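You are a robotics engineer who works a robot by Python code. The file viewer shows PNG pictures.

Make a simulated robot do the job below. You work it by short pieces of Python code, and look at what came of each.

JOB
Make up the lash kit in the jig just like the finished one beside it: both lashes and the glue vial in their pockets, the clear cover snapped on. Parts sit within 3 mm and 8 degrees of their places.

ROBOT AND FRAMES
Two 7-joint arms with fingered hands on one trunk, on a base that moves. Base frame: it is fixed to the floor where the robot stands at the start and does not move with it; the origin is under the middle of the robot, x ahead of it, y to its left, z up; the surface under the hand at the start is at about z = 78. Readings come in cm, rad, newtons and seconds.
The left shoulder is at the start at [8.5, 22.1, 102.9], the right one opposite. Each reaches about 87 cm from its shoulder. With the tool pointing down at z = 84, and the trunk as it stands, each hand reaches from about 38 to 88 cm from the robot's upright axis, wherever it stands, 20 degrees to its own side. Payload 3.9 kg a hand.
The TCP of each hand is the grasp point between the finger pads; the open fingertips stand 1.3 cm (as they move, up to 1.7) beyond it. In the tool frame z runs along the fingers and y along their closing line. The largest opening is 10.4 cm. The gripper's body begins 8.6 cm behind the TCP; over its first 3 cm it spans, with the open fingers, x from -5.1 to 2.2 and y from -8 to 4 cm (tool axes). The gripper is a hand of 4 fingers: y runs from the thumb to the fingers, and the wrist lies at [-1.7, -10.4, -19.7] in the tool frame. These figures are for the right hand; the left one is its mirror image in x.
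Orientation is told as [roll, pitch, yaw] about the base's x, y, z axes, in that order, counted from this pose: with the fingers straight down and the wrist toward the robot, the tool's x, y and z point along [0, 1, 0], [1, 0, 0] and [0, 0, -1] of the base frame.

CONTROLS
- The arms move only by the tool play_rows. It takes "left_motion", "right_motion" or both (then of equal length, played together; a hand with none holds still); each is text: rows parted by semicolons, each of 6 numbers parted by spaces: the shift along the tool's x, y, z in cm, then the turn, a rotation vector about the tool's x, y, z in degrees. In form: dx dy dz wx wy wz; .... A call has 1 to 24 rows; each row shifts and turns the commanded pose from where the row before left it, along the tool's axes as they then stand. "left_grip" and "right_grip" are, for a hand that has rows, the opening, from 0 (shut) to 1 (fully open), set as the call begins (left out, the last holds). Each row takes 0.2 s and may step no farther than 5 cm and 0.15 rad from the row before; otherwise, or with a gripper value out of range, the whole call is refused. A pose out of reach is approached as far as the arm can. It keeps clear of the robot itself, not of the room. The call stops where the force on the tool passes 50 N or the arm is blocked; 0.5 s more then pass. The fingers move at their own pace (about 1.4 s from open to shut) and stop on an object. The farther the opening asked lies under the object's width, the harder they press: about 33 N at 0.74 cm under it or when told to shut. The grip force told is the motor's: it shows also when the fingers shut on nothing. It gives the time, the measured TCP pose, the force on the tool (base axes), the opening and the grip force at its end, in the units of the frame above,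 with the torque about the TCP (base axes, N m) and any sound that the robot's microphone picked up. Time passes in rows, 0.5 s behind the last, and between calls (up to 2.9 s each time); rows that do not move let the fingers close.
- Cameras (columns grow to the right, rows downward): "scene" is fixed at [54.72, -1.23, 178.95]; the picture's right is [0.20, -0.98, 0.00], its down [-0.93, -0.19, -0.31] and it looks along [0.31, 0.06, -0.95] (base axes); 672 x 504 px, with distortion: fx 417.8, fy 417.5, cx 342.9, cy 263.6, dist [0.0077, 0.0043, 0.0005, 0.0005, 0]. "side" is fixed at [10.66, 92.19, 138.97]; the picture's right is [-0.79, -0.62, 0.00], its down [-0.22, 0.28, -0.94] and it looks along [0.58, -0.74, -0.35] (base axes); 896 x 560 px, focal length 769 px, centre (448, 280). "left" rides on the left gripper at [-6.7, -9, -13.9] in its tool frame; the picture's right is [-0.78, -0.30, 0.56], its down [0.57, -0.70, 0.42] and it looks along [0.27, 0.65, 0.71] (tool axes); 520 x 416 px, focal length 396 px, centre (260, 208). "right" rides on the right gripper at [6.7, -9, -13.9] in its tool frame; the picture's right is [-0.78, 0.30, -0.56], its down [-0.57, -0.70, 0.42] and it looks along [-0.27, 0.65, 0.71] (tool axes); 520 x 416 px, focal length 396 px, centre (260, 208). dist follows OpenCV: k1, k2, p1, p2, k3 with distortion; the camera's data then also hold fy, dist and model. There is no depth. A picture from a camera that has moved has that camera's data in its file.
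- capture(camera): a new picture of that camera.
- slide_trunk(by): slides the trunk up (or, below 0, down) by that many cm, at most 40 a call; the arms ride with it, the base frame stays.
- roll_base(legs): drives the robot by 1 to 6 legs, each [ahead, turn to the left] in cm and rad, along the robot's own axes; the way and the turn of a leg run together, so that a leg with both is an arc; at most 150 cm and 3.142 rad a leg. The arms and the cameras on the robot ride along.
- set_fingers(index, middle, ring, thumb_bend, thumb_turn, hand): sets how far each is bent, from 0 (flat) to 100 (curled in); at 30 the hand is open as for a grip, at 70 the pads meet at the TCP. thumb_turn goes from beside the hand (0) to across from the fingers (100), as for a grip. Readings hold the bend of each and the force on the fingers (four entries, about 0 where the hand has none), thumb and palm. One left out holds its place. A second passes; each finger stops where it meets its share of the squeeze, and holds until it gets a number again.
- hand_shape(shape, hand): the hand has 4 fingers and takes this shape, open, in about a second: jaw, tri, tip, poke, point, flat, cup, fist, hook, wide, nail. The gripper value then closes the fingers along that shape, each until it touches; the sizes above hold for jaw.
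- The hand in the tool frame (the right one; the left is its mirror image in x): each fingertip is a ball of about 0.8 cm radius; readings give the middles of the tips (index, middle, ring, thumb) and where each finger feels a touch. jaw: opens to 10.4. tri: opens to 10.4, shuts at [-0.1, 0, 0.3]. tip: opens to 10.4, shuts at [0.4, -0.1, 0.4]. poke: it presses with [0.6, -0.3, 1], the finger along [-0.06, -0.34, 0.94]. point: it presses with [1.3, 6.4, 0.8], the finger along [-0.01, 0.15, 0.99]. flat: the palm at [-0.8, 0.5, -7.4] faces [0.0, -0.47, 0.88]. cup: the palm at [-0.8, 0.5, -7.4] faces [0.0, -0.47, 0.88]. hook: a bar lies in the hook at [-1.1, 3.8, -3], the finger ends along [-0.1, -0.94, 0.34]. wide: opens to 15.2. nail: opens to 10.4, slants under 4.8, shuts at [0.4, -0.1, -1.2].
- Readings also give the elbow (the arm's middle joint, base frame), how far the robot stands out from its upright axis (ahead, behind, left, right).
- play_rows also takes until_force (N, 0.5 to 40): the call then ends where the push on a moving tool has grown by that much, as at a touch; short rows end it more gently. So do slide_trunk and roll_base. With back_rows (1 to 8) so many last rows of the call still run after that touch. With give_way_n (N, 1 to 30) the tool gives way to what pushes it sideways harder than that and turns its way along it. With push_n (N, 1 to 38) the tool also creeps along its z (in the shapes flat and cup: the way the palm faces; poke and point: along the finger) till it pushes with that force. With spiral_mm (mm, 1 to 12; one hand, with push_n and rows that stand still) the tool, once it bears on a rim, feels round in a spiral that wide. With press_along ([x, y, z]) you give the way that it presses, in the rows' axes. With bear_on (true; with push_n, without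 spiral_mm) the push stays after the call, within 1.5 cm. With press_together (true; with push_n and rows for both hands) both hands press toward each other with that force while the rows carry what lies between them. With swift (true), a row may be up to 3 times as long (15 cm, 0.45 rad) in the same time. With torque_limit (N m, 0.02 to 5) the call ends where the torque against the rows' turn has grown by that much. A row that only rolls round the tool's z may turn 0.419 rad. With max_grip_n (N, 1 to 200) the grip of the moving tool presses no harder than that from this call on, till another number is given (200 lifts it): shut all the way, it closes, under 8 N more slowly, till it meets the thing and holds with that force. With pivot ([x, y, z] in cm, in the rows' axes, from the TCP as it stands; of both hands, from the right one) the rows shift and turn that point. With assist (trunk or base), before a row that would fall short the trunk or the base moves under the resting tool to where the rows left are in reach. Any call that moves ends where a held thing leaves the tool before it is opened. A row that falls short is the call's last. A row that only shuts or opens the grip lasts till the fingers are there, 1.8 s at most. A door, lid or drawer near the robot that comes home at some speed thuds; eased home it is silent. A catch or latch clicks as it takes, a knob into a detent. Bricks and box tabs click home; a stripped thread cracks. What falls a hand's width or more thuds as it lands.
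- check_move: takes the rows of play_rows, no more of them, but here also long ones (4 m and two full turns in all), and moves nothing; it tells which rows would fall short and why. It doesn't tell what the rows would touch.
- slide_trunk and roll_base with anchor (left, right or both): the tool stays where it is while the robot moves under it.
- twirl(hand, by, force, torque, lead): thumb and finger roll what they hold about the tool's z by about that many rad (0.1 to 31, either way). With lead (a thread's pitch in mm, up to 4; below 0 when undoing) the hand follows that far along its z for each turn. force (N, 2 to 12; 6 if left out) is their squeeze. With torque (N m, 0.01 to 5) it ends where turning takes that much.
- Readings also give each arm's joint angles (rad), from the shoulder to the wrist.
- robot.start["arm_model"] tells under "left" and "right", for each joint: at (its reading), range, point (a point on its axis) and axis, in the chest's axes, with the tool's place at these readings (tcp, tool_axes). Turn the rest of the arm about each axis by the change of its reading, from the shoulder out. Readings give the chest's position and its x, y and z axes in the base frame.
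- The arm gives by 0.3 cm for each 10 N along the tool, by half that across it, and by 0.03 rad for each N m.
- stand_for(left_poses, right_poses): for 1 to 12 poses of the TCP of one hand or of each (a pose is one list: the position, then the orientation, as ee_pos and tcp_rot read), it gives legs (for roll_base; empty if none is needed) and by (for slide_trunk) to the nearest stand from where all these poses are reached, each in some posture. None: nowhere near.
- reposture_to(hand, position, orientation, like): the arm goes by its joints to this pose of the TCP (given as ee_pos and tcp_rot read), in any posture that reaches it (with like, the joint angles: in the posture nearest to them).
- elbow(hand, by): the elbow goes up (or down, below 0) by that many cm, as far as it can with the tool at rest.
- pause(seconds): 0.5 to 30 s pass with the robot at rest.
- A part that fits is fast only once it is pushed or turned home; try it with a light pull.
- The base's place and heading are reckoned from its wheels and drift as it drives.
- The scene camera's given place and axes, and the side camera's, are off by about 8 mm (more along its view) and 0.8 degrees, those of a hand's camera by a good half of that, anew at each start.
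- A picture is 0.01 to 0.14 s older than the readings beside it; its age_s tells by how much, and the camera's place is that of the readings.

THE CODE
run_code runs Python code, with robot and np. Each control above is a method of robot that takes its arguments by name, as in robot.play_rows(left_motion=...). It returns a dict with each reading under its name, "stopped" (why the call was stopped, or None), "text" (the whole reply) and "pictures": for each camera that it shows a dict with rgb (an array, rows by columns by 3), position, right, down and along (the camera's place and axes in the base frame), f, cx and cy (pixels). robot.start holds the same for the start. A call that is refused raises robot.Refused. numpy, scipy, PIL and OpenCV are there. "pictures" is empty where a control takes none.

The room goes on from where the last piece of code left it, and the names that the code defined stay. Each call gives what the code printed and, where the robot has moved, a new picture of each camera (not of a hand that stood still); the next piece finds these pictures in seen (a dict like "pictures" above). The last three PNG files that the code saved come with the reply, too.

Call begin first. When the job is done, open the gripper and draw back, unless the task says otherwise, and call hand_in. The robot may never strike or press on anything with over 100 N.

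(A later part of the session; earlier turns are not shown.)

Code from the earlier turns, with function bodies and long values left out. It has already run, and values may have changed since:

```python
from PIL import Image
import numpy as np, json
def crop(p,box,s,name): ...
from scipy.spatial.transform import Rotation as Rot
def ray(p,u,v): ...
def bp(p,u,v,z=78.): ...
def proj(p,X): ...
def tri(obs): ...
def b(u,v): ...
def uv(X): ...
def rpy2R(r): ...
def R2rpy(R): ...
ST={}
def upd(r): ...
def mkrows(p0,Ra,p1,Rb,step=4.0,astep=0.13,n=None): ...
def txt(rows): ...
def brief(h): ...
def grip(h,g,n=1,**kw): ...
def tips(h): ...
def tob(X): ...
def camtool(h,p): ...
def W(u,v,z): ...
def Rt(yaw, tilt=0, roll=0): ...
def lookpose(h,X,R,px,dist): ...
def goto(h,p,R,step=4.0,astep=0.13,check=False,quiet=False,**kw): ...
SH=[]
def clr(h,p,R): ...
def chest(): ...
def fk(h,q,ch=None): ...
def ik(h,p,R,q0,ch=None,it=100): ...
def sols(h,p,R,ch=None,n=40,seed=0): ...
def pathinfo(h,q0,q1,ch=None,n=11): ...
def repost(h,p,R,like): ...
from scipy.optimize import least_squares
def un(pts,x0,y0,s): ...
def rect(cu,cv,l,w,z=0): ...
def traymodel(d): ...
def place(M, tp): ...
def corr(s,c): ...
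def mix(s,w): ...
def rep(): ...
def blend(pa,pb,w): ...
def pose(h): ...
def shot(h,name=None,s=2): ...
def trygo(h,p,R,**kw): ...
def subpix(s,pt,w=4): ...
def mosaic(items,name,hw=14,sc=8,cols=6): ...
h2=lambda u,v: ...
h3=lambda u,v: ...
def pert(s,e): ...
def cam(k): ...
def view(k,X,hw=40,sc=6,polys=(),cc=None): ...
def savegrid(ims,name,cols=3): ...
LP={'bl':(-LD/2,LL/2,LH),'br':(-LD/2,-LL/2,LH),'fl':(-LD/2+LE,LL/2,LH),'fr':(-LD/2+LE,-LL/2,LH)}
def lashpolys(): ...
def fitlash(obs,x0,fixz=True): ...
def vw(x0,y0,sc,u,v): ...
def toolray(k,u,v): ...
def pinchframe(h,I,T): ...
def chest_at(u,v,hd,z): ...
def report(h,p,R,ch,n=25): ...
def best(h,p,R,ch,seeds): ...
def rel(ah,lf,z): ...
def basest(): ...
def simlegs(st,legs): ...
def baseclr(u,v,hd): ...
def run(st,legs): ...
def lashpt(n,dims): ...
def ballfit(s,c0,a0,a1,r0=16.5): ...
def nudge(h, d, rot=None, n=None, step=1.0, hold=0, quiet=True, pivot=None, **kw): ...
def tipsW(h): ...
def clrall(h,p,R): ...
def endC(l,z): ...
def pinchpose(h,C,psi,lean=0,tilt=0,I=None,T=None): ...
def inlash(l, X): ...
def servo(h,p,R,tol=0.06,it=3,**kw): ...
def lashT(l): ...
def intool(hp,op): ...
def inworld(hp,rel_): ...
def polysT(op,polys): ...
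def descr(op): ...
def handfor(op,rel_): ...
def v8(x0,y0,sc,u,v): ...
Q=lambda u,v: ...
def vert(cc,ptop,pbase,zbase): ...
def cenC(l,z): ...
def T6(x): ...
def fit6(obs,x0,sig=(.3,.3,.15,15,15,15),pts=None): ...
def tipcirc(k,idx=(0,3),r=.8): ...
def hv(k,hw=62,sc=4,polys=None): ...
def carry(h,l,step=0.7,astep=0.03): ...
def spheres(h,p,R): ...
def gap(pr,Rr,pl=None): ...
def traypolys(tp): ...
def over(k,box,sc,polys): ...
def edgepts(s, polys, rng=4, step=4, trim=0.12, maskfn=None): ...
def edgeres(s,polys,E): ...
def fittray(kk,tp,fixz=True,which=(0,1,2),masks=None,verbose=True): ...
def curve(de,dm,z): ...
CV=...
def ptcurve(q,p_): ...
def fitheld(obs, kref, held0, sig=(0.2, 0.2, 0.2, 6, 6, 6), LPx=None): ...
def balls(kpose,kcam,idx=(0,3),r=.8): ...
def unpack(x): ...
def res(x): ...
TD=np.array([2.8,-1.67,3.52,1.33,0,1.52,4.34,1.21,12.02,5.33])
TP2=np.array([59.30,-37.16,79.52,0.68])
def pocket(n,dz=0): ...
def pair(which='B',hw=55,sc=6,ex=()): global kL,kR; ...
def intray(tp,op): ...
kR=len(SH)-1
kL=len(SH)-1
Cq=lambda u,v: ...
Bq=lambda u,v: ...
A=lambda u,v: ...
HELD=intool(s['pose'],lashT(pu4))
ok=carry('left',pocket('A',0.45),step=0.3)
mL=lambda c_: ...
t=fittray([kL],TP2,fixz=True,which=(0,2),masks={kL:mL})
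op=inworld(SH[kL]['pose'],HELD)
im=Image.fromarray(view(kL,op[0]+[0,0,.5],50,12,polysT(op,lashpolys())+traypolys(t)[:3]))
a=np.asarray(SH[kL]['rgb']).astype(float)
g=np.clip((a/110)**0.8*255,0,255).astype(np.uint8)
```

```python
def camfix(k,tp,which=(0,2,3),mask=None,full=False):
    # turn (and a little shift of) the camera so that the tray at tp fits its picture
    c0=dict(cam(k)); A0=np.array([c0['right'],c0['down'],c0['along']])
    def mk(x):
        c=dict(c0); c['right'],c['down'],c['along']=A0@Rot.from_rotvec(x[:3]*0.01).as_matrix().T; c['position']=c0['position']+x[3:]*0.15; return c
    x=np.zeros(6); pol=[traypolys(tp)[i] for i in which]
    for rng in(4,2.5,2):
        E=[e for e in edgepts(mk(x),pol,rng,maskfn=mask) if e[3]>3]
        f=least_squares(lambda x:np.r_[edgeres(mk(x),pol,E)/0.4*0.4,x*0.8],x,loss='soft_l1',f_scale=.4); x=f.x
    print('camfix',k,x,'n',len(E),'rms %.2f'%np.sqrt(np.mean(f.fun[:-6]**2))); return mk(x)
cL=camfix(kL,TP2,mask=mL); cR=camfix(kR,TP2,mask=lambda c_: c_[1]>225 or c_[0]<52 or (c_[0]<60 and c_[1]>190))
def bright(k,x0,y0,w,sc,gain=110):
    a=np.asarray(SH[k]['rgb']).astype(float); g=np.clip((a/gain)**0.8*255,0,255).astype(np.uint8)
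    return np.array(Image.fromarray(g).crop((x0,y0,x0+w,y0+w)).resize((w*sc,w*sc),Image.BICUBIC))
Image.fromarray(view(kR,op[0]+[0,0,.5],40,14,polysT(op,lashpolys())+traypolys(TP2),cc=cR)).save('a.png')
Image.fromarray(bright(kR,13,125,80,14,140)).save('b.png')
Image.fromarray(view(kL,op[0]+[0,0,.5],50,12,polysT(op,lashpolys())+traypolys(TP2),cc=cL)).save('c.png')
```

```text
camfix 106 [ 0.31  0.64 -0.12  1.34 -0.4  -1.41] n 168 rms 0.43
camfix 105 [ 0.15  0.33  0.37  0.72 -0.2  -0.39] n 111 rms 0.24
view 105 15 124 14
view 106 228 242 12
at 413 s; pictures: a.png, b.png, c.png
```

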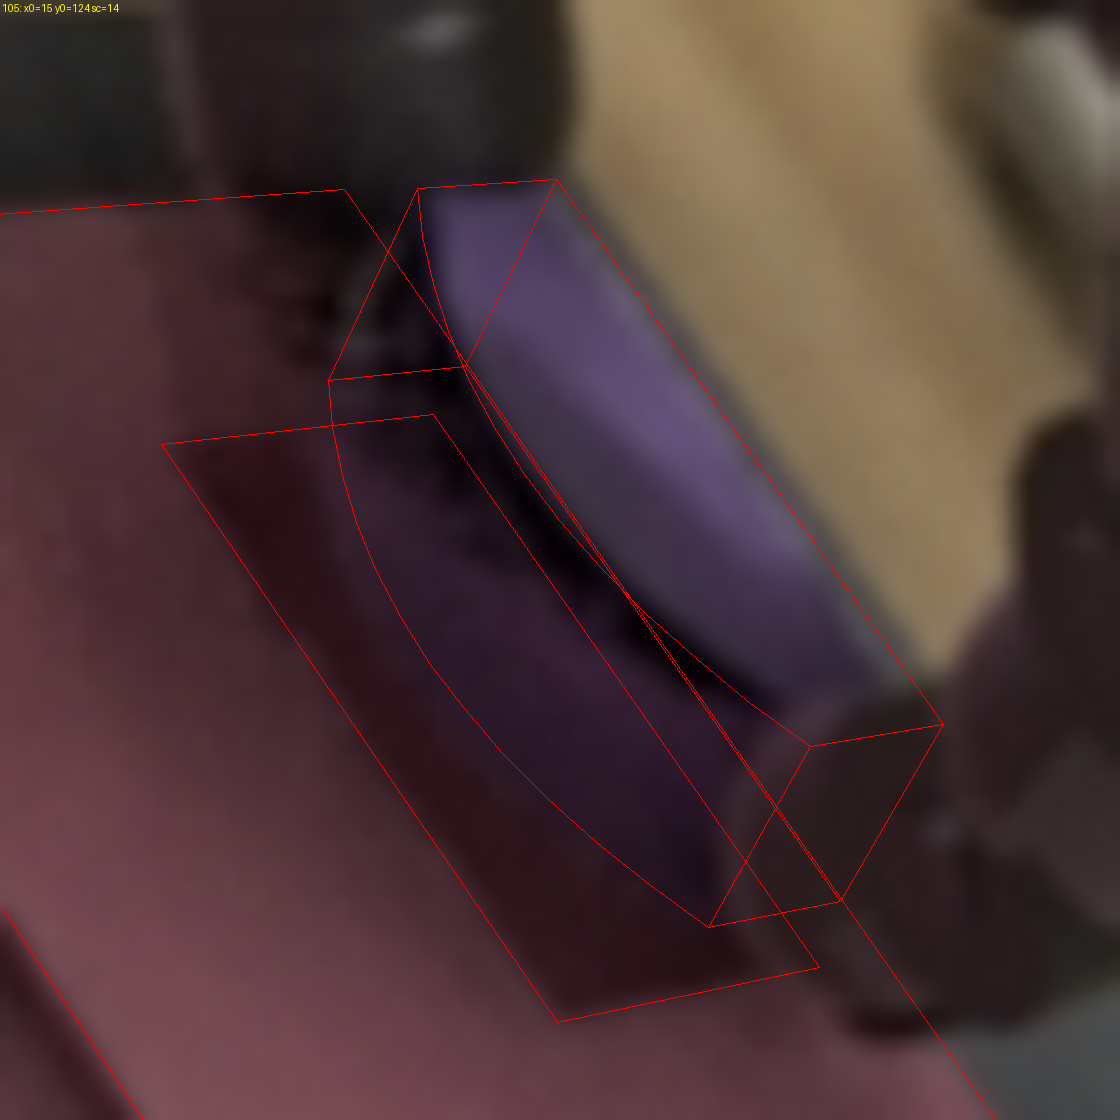

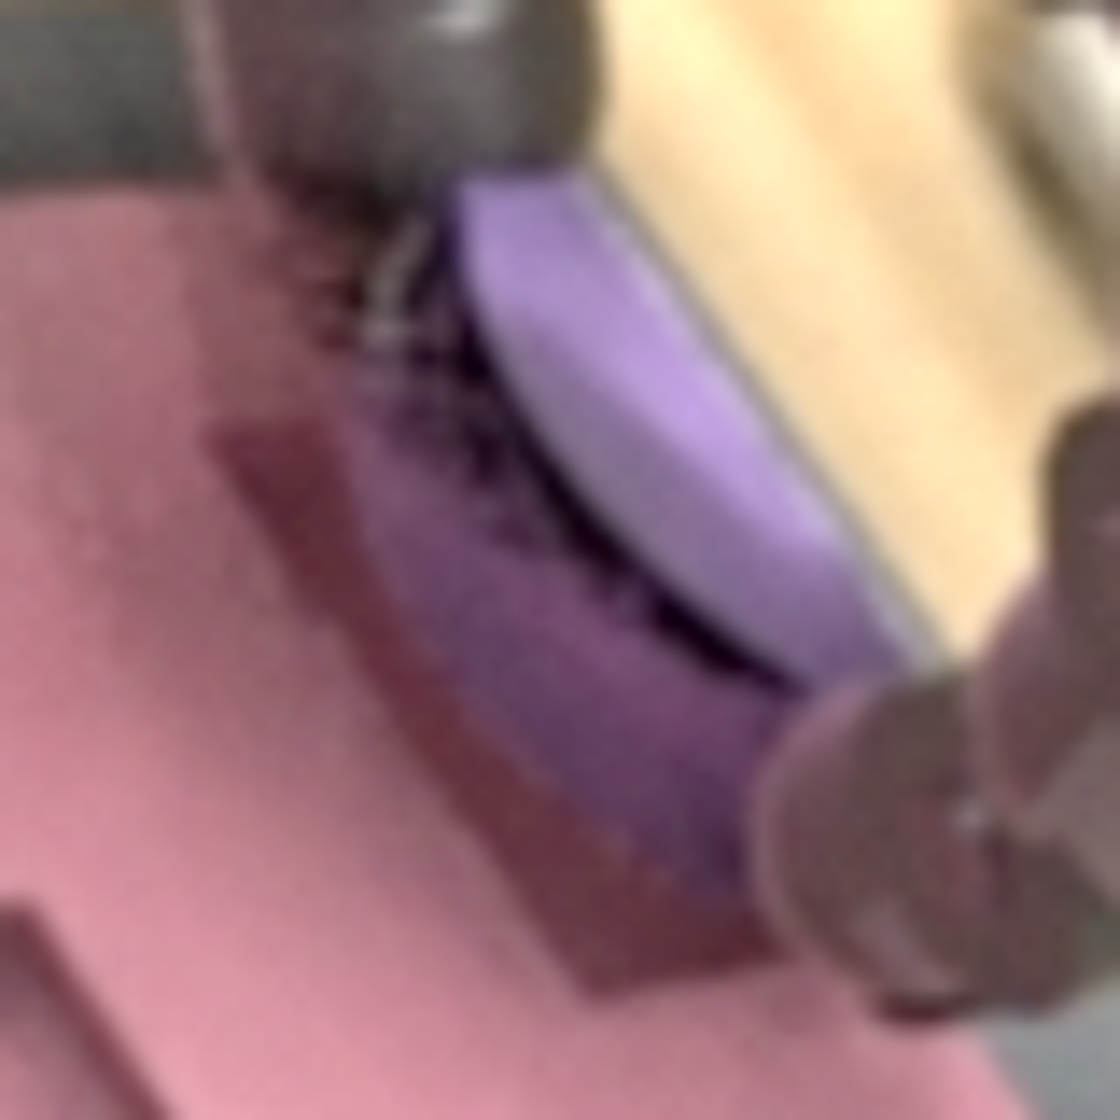

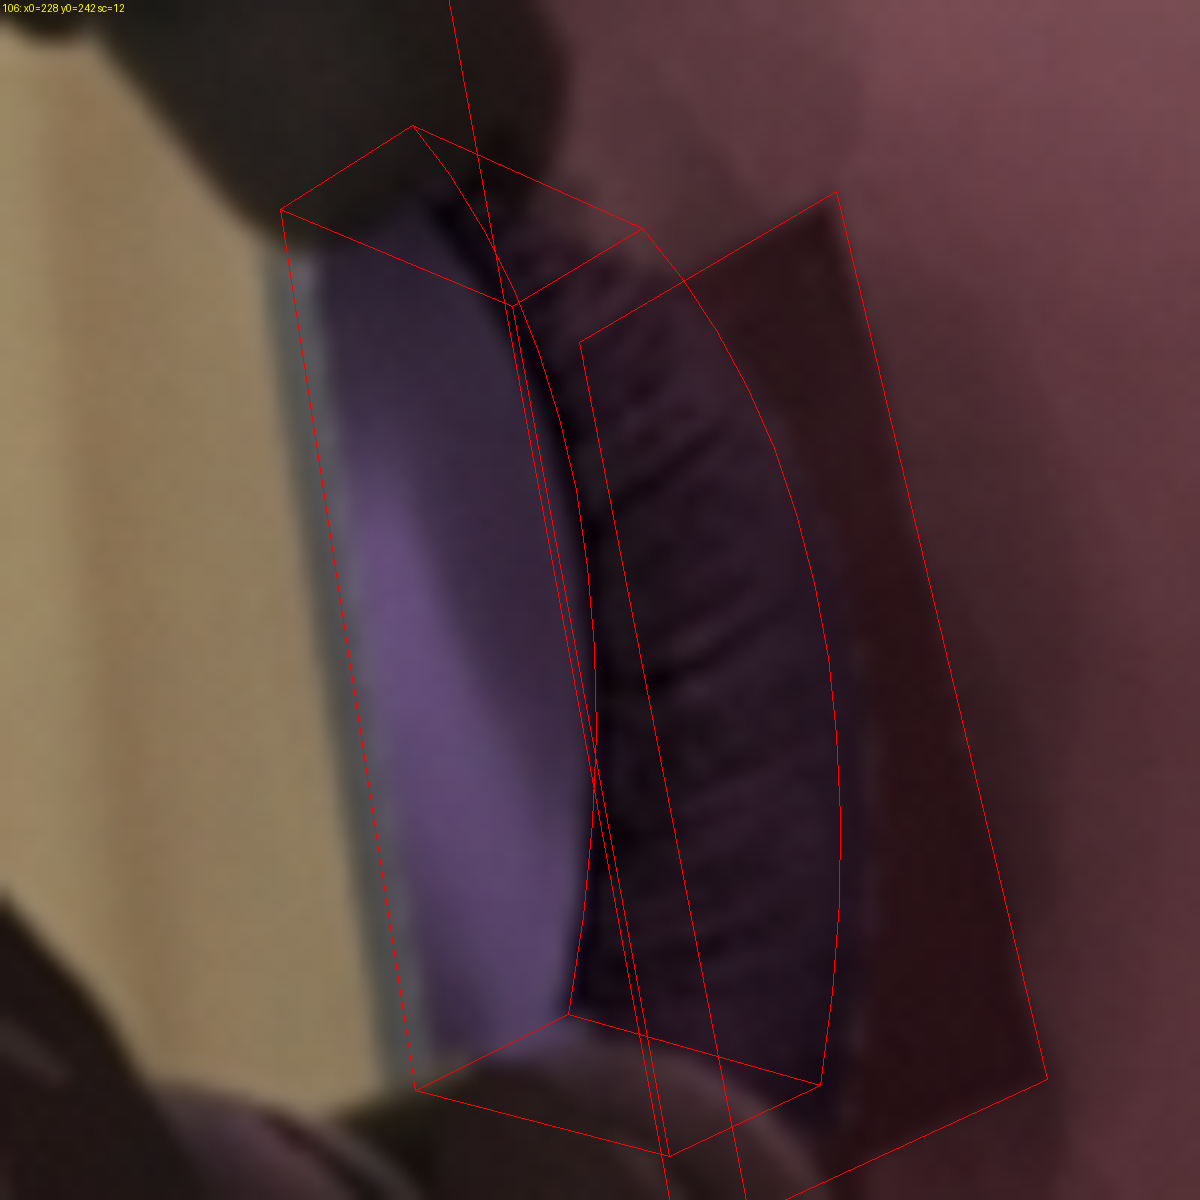

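```python
def fitrel(obs,op0,sig=(.3,.3,.3,3,3,3)):
    def mk(x):
        Rr=op0[1]@Rot.from_rotvec(np.radians(x[3:])).as_matrix(); c_=np.array([0,0,.9]); return op0[0]+op0[1]@(x[:3]+c_)-Rr@c_,Rr
    def r(x):
        op=mk(x); o=[]
        for c,n,p_ in obs:
            if n in CV: o.append([ptcurve(proj(c,op[0]+CV[n]@op[1].T),p_)/.6])
            else: o.append((proj(c,op[0]+op[1]@np.array(LP[n]))[0]-p_)/.6)
        return np.r_[np.concatenate(o),x/sig]
    f=least_squares(r,np.zeros(6)); print('delta',f.x,'sd',np.sqrt(np.diag(np.linalg.inv(f.jac.T@f.jac))),'res',f.fun[:-6]*.6); return mk(f.x)
def P(x0,y0,sc,x,y): return np.array([x0+x/sc-.5,y0+y/sc-.5])
obs=[(cR,'br',P(13,125,14,577,172))]+[(cR,'tb',P(13,125,14,*q)) for q in[(700,345),(800,500),(900,655)]]+[(cR,'band',P(13,125,14,*q)) for q in[(470,270),(530,420),(620,540),(740,650)]]+[(cR,'bf',P(13,125,14,*q)) for q in[(345,460),(385,590),(480,730),(600,830),(715,905)]]
obs+=[(cL,'bl',P(230,246,12,290,208))]+[(cL,'tb',P(230,246,12,*q)) for q in[(297,230),(330,520),(375,800),(410,1000)]]+[(cL,'band',P(230,246,12,*q)) for q in[(420,190),(510,330),(560,520),(567,700),(552,900)]]+[(cL,'bf',P(230,246,12,*q)) for q in[(700,290),(790,460),(838,650),(845,830),(822,1050)]]
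op2=fitrel(obs,op); print(intray(TP2,op2))
savegrid([view(kR,op[0]+[0,0,.5],40,8,polysT(op2,lashpolys())+traypolys(TP2),cc=cR),view(kL,op[0]+[0,0,.5],53,6,polysT(op2,lashpolys())+traypolys(TP2),cc=cL)[:636,:636].copy() if False else np.array(Image.fromarray(view(kL,op[0]+[0,0,.5],53,6,polysT(op2,lashpolys())+traypolys(TP2),cc=cL)).resize((640,640)))],'a.png',2)
print(tipsW('left'))
```

```text
delta [-0.06 -0.11 -0.16 -1.36 -2.79  0.39] sd [0.02 0.04 0.03 1.18 0.73 1.25] res [-0.05 -0.1   0.18 -0.24 -0.66  0.01  0.23  0.04 -0.44  0.08  0.61  0.73 -0.15 -0.86 -0.34  0.37 -0.71  0.02 -0.37 -0.88 -1.21  0.13  0.22 -0.33 -0.6  -0.26 -0.26 -0.11
 -0.31 -0.52]
[ 2.89 -1.73  0.32 -1.2  -2.98 90.32]
view 105 15 124 8
view 106 225 239 6
[[ 59.78 -39.07  81.09]
 [ 62.76 -39.66  86.66]
 [ 63.43 -41.44  87.68]
 [ 64.46 -39.05  81.09]]
at 413 s; pictures: a.png
```

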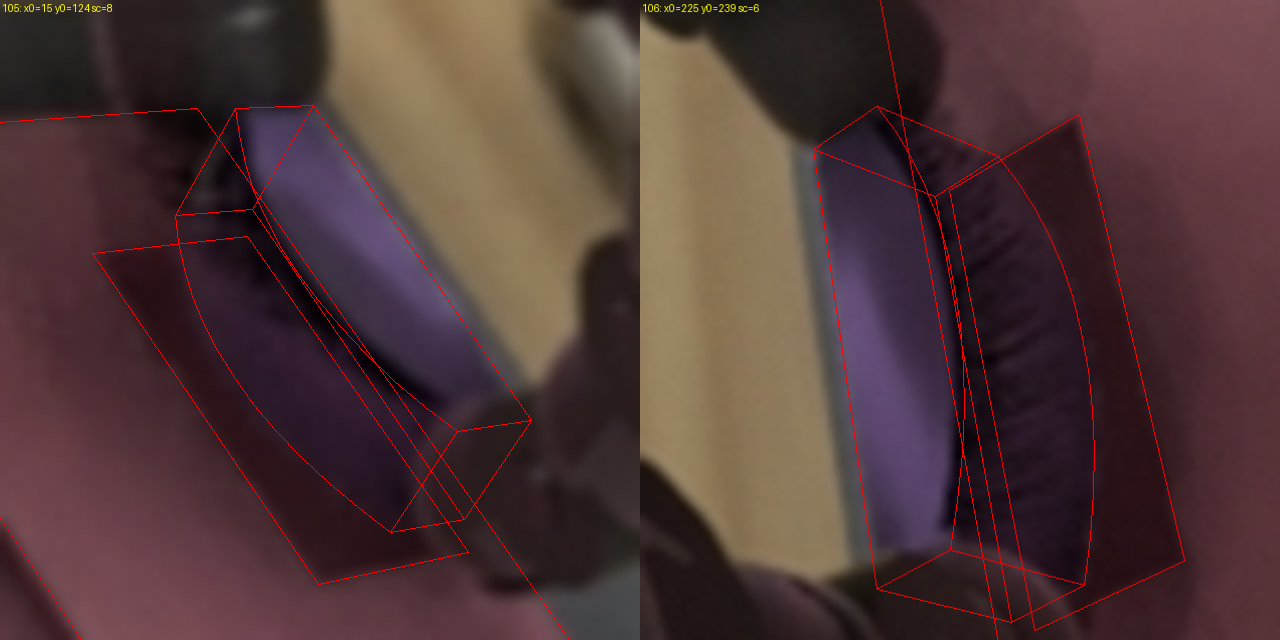

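```python
nudge('left',(-0.09,0.03,0),n=2,hold=1)
r=nudge('left',(0,0,-0.6),step=0.03,until_force=1.5); brief('left'); print(r['text'][:600])
pair()
print(ST['left_finger forces'],ST['left_width'],ST['left_wrist_force']); print(tipsW('left'))
cL=camfix(kL,TP2,mask=mL); cR=camfix(kR,TP2,mask=lambda c_: c_[1]>225 or c_[0]<45 )
Image.fromarray(bright(kR,13,125,80,14,140)).save('b.png'); Image.fromarray(bright(kL,230,246,100,12,110)).save('c.png')
```

```text
left pos [73.54  4.51 81.1 ] uv [ 62.15 -39.58  81.1 ] rpy° [   8.25   -2.81 -133.67] F [-1.1, -0.5, 0.7] w 3.03 g 2.0 elb uv [ 82.25  -2.67 104.88] stop stopped in row 16 (left hand): the force on the tool changed by as much as was asked; the commanded pose now lies on the row's line, as far along as the tool got
time_s: 417.4
left_ee_pos: [73.54, 4.51, 81.1]
left_tcp_rot: [0.144, -0.049, -2.333]
left_wrist_force: [-1.1, -0.5, 0.7]
left_wrist_torque: [0.01, -0.03, 0.02]
left_width: 3.03
left_gripper_force: 2.0
left_shape: tip
left_bend: [59.0, 96.0, 98.0, 59.0, 100.0]
left_finger forces: [2.4, 0.0, 0.0, 0.0, 2.3, 0.0]
left_fingertips: [[-0.91, 2.22, 0.46], [1.02, -0.31, -5.03], [3.02, -0.6, -5.79], [-0.06, -2.38, 0.34]]
left_touch: [[-0.83, 1.56, 0.41], -, -, [-0.15, -1.75, 0.31]]
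left_joint angles: [-0.375, 1.044, -0.031, 2.271, 1.454, -1.063, -1.079]
left_elbow: [68.11, 46.18, 104.88]
right_ee_pos: [
shot 107
shot 108
held [ 62.1  -38.95  79.67   0.05  -0.18  90.57]
view 107 -2 112 6
view 108 225 241 6
view 107 -2 112 6
view 108 225 241 6
[2.5, 0.1, 0.0, 0.1, 2.3, 0.1] 3.03 [-0.4, -0.3, 0.8]
[[ 59.78 -39.16  80.74]
 [ 62.75 -39.75  86.32]
 [ 63.42 -41.53  87.35]
 [ 64.46 -39.14  80.75]]
camfix 108 [ 0.42  0.73  0.01  0.77 -0.48 -0.9 ] n 161 rms 0.26
camfix 107 [ 0.06  0.32  0.32  0.61  0.01 -0.32] n 108 rms 0.24
at 418 s; pictures: scene, side, a.png, b.png, c.png
```

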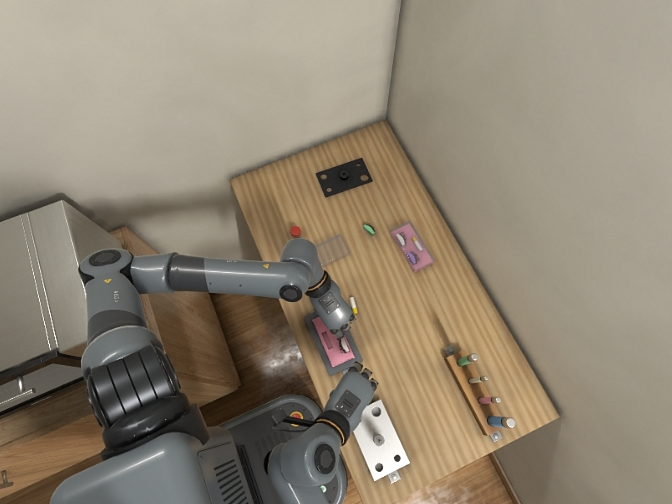

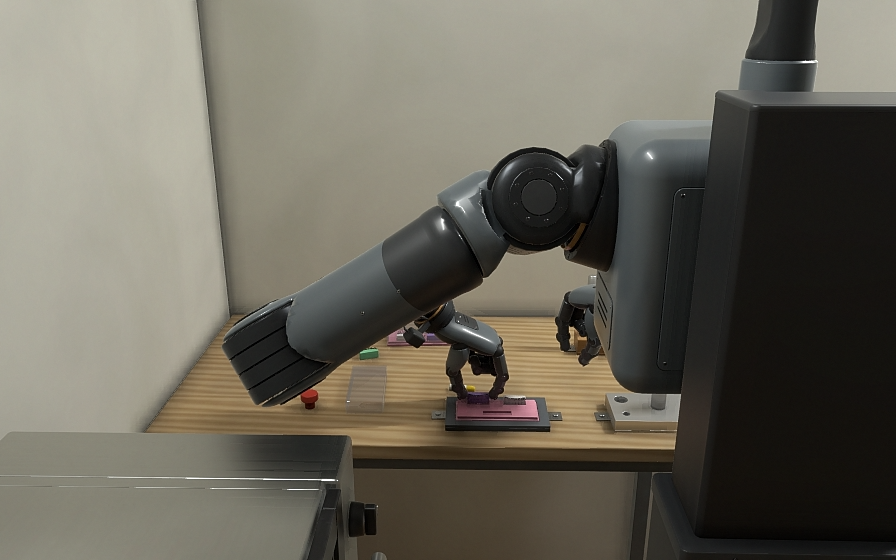

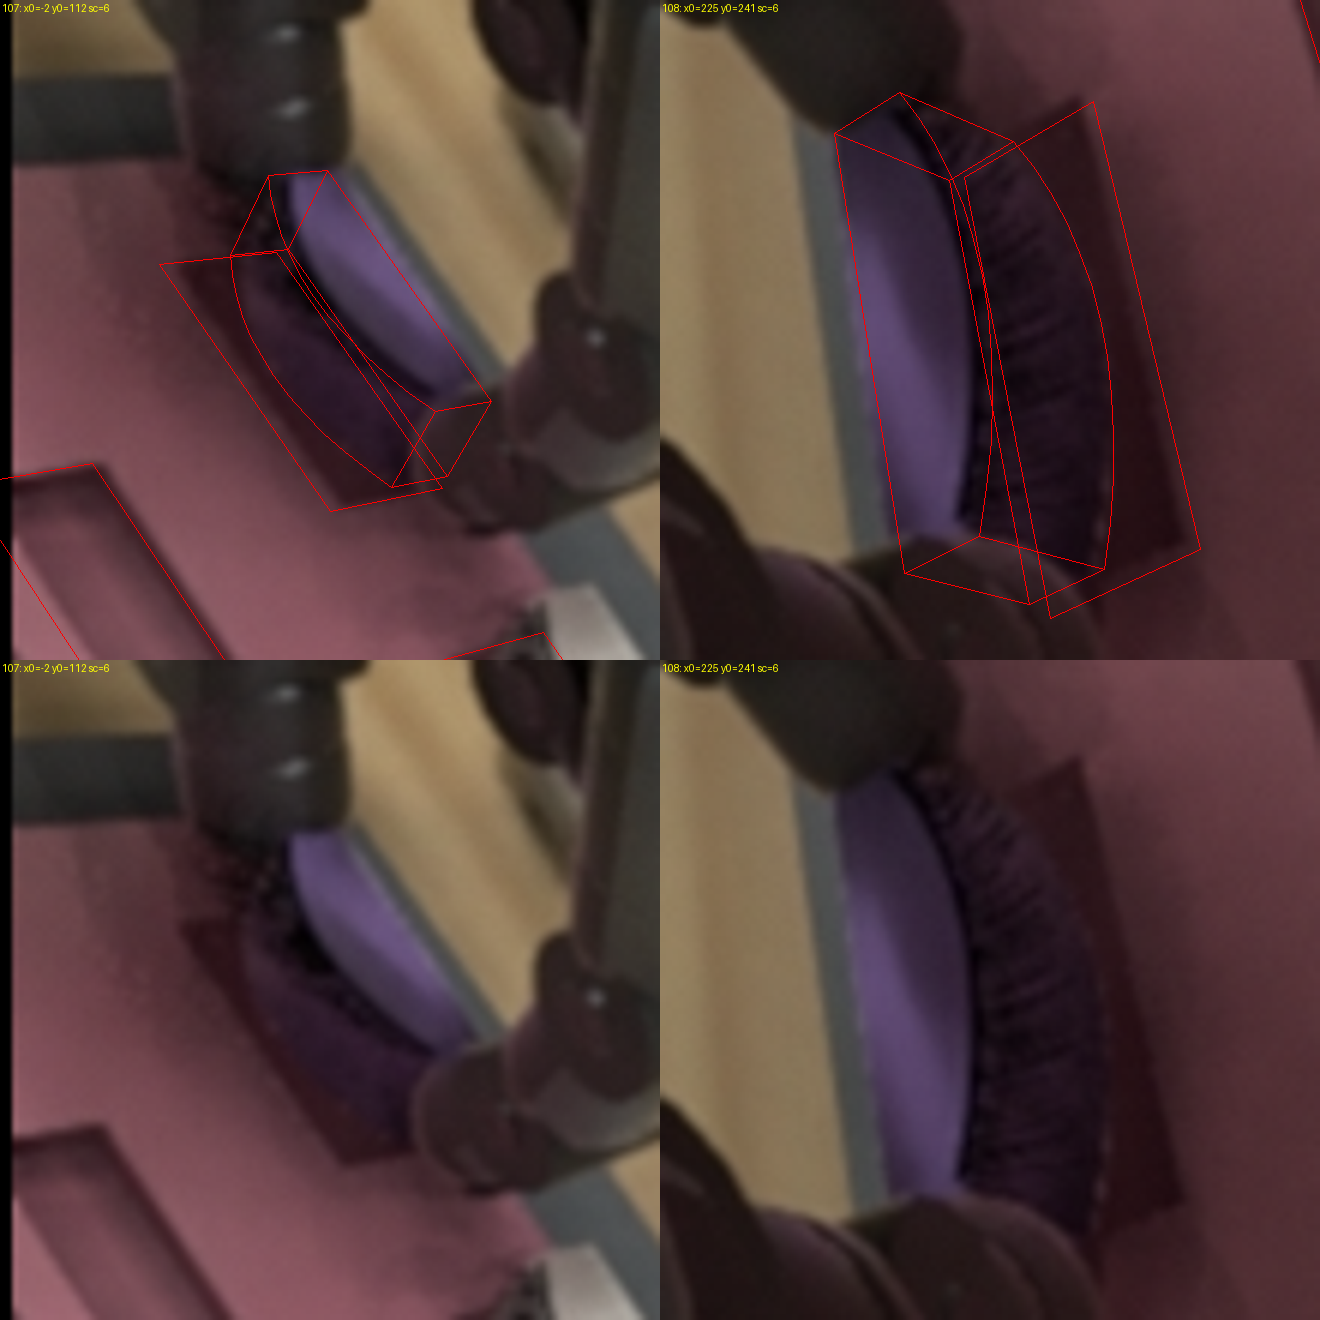

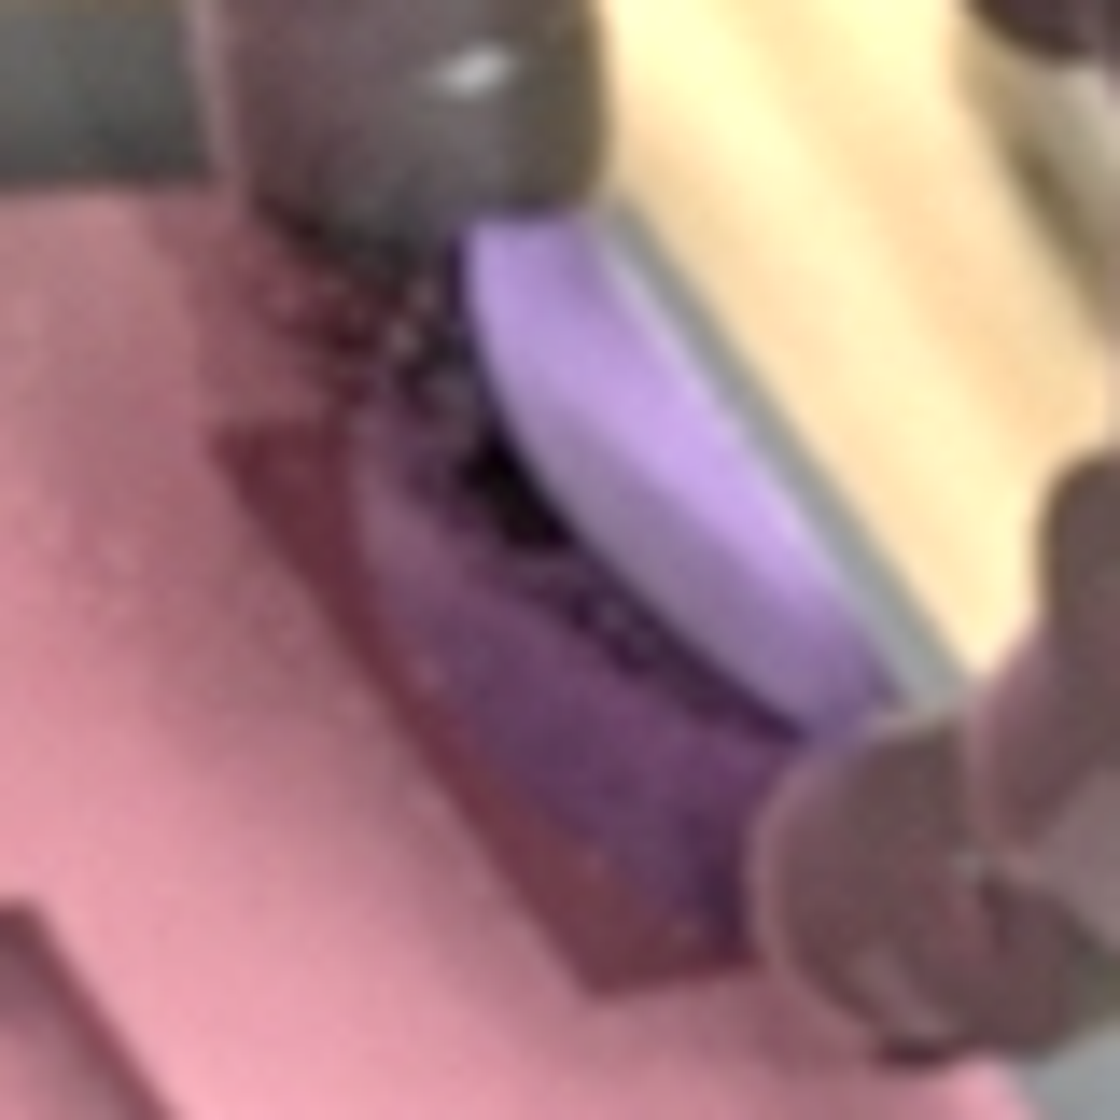

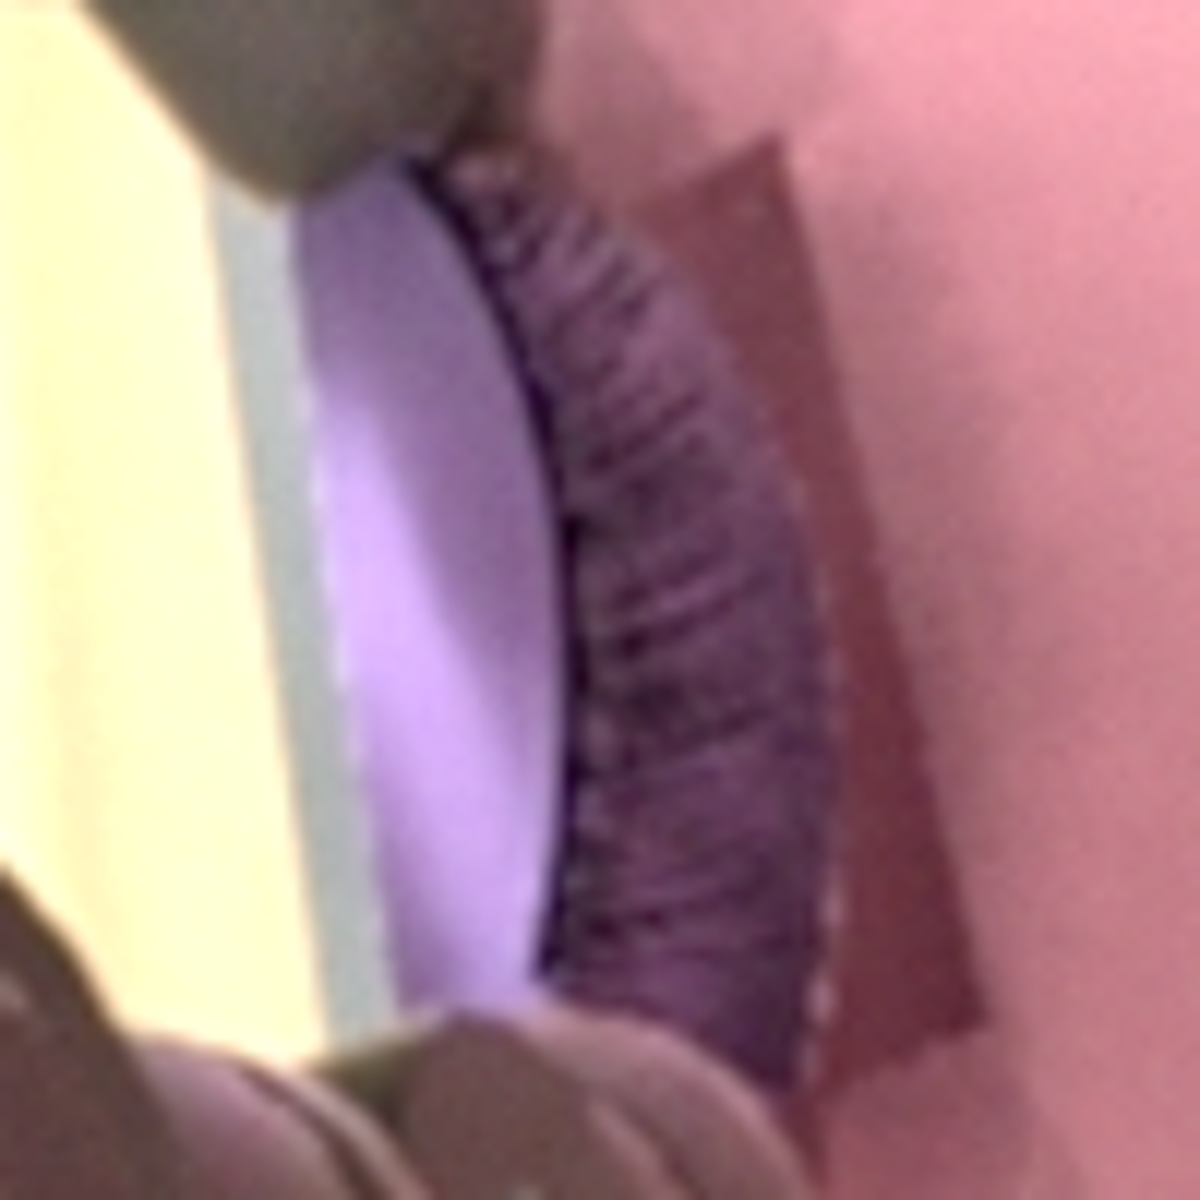

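```python
op=inworld(SH[kL]['pose'],HELD)
obs=[(cR,'br',P(13,125,14,582,215))]+[(cR,'tb',P(13,125,14,*q)) for q in[(690,380),(790,530),(895,690)]]+[(cR,'band',P(13,125,14,*q)) for q in[(478,310),(535,470),(630,600),(750,705)]]+[(cR,'bf',P(13,125,14,*q)) for q in[(350,480),(385,620),(480,765),(600,880),(715,950)]]
obs+=[(cL,'bl',P(230,246,12,288,208))]+[(cL,'tb',P(230,246,12,*q)) for q in[(294,230),(325,520),(368,800),(400,1000)]]+[(cL,'band',P(230,246,12,*q)) for q in[(420,190),(510,330),(556,520),(562,700),(545,900)]]+[(cL,'bf',P(230,246,12,*q)) for q in[(700,300),(782,460),(828,650),(832,830),(805,1050)]]
op2=fitrel(obs,op); print(intray(TP2,op2))
op3=fitrel(obs,op,sig=(.3,.3,.3,1,1,2)); print(intray(TP2,op3))
def two(op2):
    savegrid([view(kR,op2[0]+[0,0,.5],40,8,polysT(op2,lashpolys())+traypolys(TP2),cc=cR),np.array(Image.fromarray(view(kL,op2[0]+[0,0,.5],53,6,polysT(op2,lashpolys())+traypolys(TP2),cc=cL)).resize((640,640)))],'a.png',2)
two(op2)
```

```text
delta [-0.04 -0.02 -0.1  -2.18 -1.86  0.5 ] sd [0.02 0.04 0.03 1.18 0.72 1.24] res [ 0.06  0.08 -0.21 -0.29 -0.48 -0.26  0.17  0.05 -0.67  0.06  0.65  0.58  0.32 -0.7  -0.35  0.24 -0.64 -0.   -0.47 -0.9  -1.21  0.23  0.17 -0.23 -0.41 -0.16 -0.26 -0.22
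 -0.53 -0.86]
[ 2.83 -1.83  0.05 -2.14 -2.03 90.43]
delta [-0.04 -0.05 -0.1  -1.   -1.31 -0.6 ] sd [0.02 0.03 0.03 0.77 0.6  0.87] res [ 0.15  0.11 -0.25 -0.31 -0.47 -0.37  0.06  0.04 -0.56  0.29  0.75  0.66  0.45 -0.53 -0.38  0.05 -0.64 -0.03 -0.52 -0.97 -1.24  0.19  0.03 -0.52 -0.8  -0.14 -0.14 -0.11
 -0.48 -0.83]
[ 2.84 -1.84  0.05 -0.94 -1.48 89.31]
view 107 14 127 8
view 108 227 243 6
at 418 s; pictures: a.png
```

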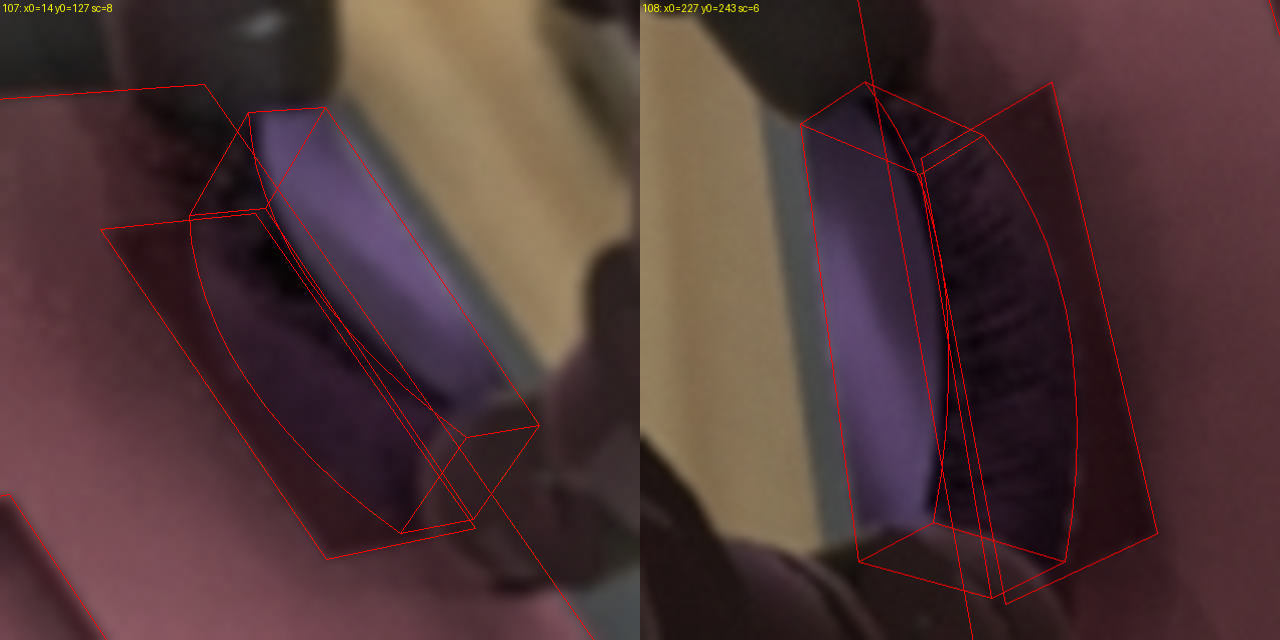

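```python
nudge('left',(0,0,0.06),n=1)
nudge('left',(-0.03,0.15,0),n=3,hold=1); brief('left')
r=nudge('left',(0,0,-0.35),step=0.025,until_force=1.5); brief('left')
pair()
print(ST['left_finger forces'],ST['left_width'],ST['left_wrist_force']); print(tipsW('left'))
cL=camfix(kL,TP2,mask=mL); cR=camfix(kR,TP2,mask=lambda c_: c_[1]>225 or c_[0]<45 )
Image.fromarray(bright(kR,13,125,80,14,140)).save('b.png'); Image.fromarray(bright(kL,230,246,100,12,110)).save('c.png')
```

```text
left pos [73.46  4.61 81.17] uv [ 62.14 -39.45  81.17] rpy° [   8.25   -2.98 -133.61] F [-0.1, -0.6, 0.5] w 3.03 g 2.4 elb uv [ 82.32  -2.93 105.08] stop None
left pos [73.36  4.62 80.96] uv [ 62.07 -39.38  80.96] rpy° [   8.31   -2.92 -133.56] F [-0.3, 0.1, 0.6] w 3.04 g 3.0 elb uv [ 82.32  -2.93 105.08] stop stopped in row 9 (left hand): the force on the tool changed by as much as was asked; the commanded pose now lies on the row's line, as far along as the tool got
shot 109
shot 110
held [ 61.99 -38.8   79.48   0.11  -0.17  90.65]
view 109 -4 116 6
view 110 225 241 6
view 109 -4 116 6
view 110 225 241 6
[2.4, 0.0, 0.1, 0.0, 3.0, 0.0] 3.04 [1.1, 0.2, 0.9]
[[ 59.7  -39.01  80.58]
 [ 62.67 -39.59  86.15]
 [ 63.35 -41.37  87.18]
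 [ 64.28 -39.03  80.72]]
camfix 110 [ 0.34  0.57  0.01  0.81 -0.29 -0.77] n 148 rms 0.23
camfix 109 [-0.06  0.3   0.35  0.58  0.17 -0.29] n 110 rms 0.37
at 423 s; pictures: scene, side, a.png, b.png, c.png
```

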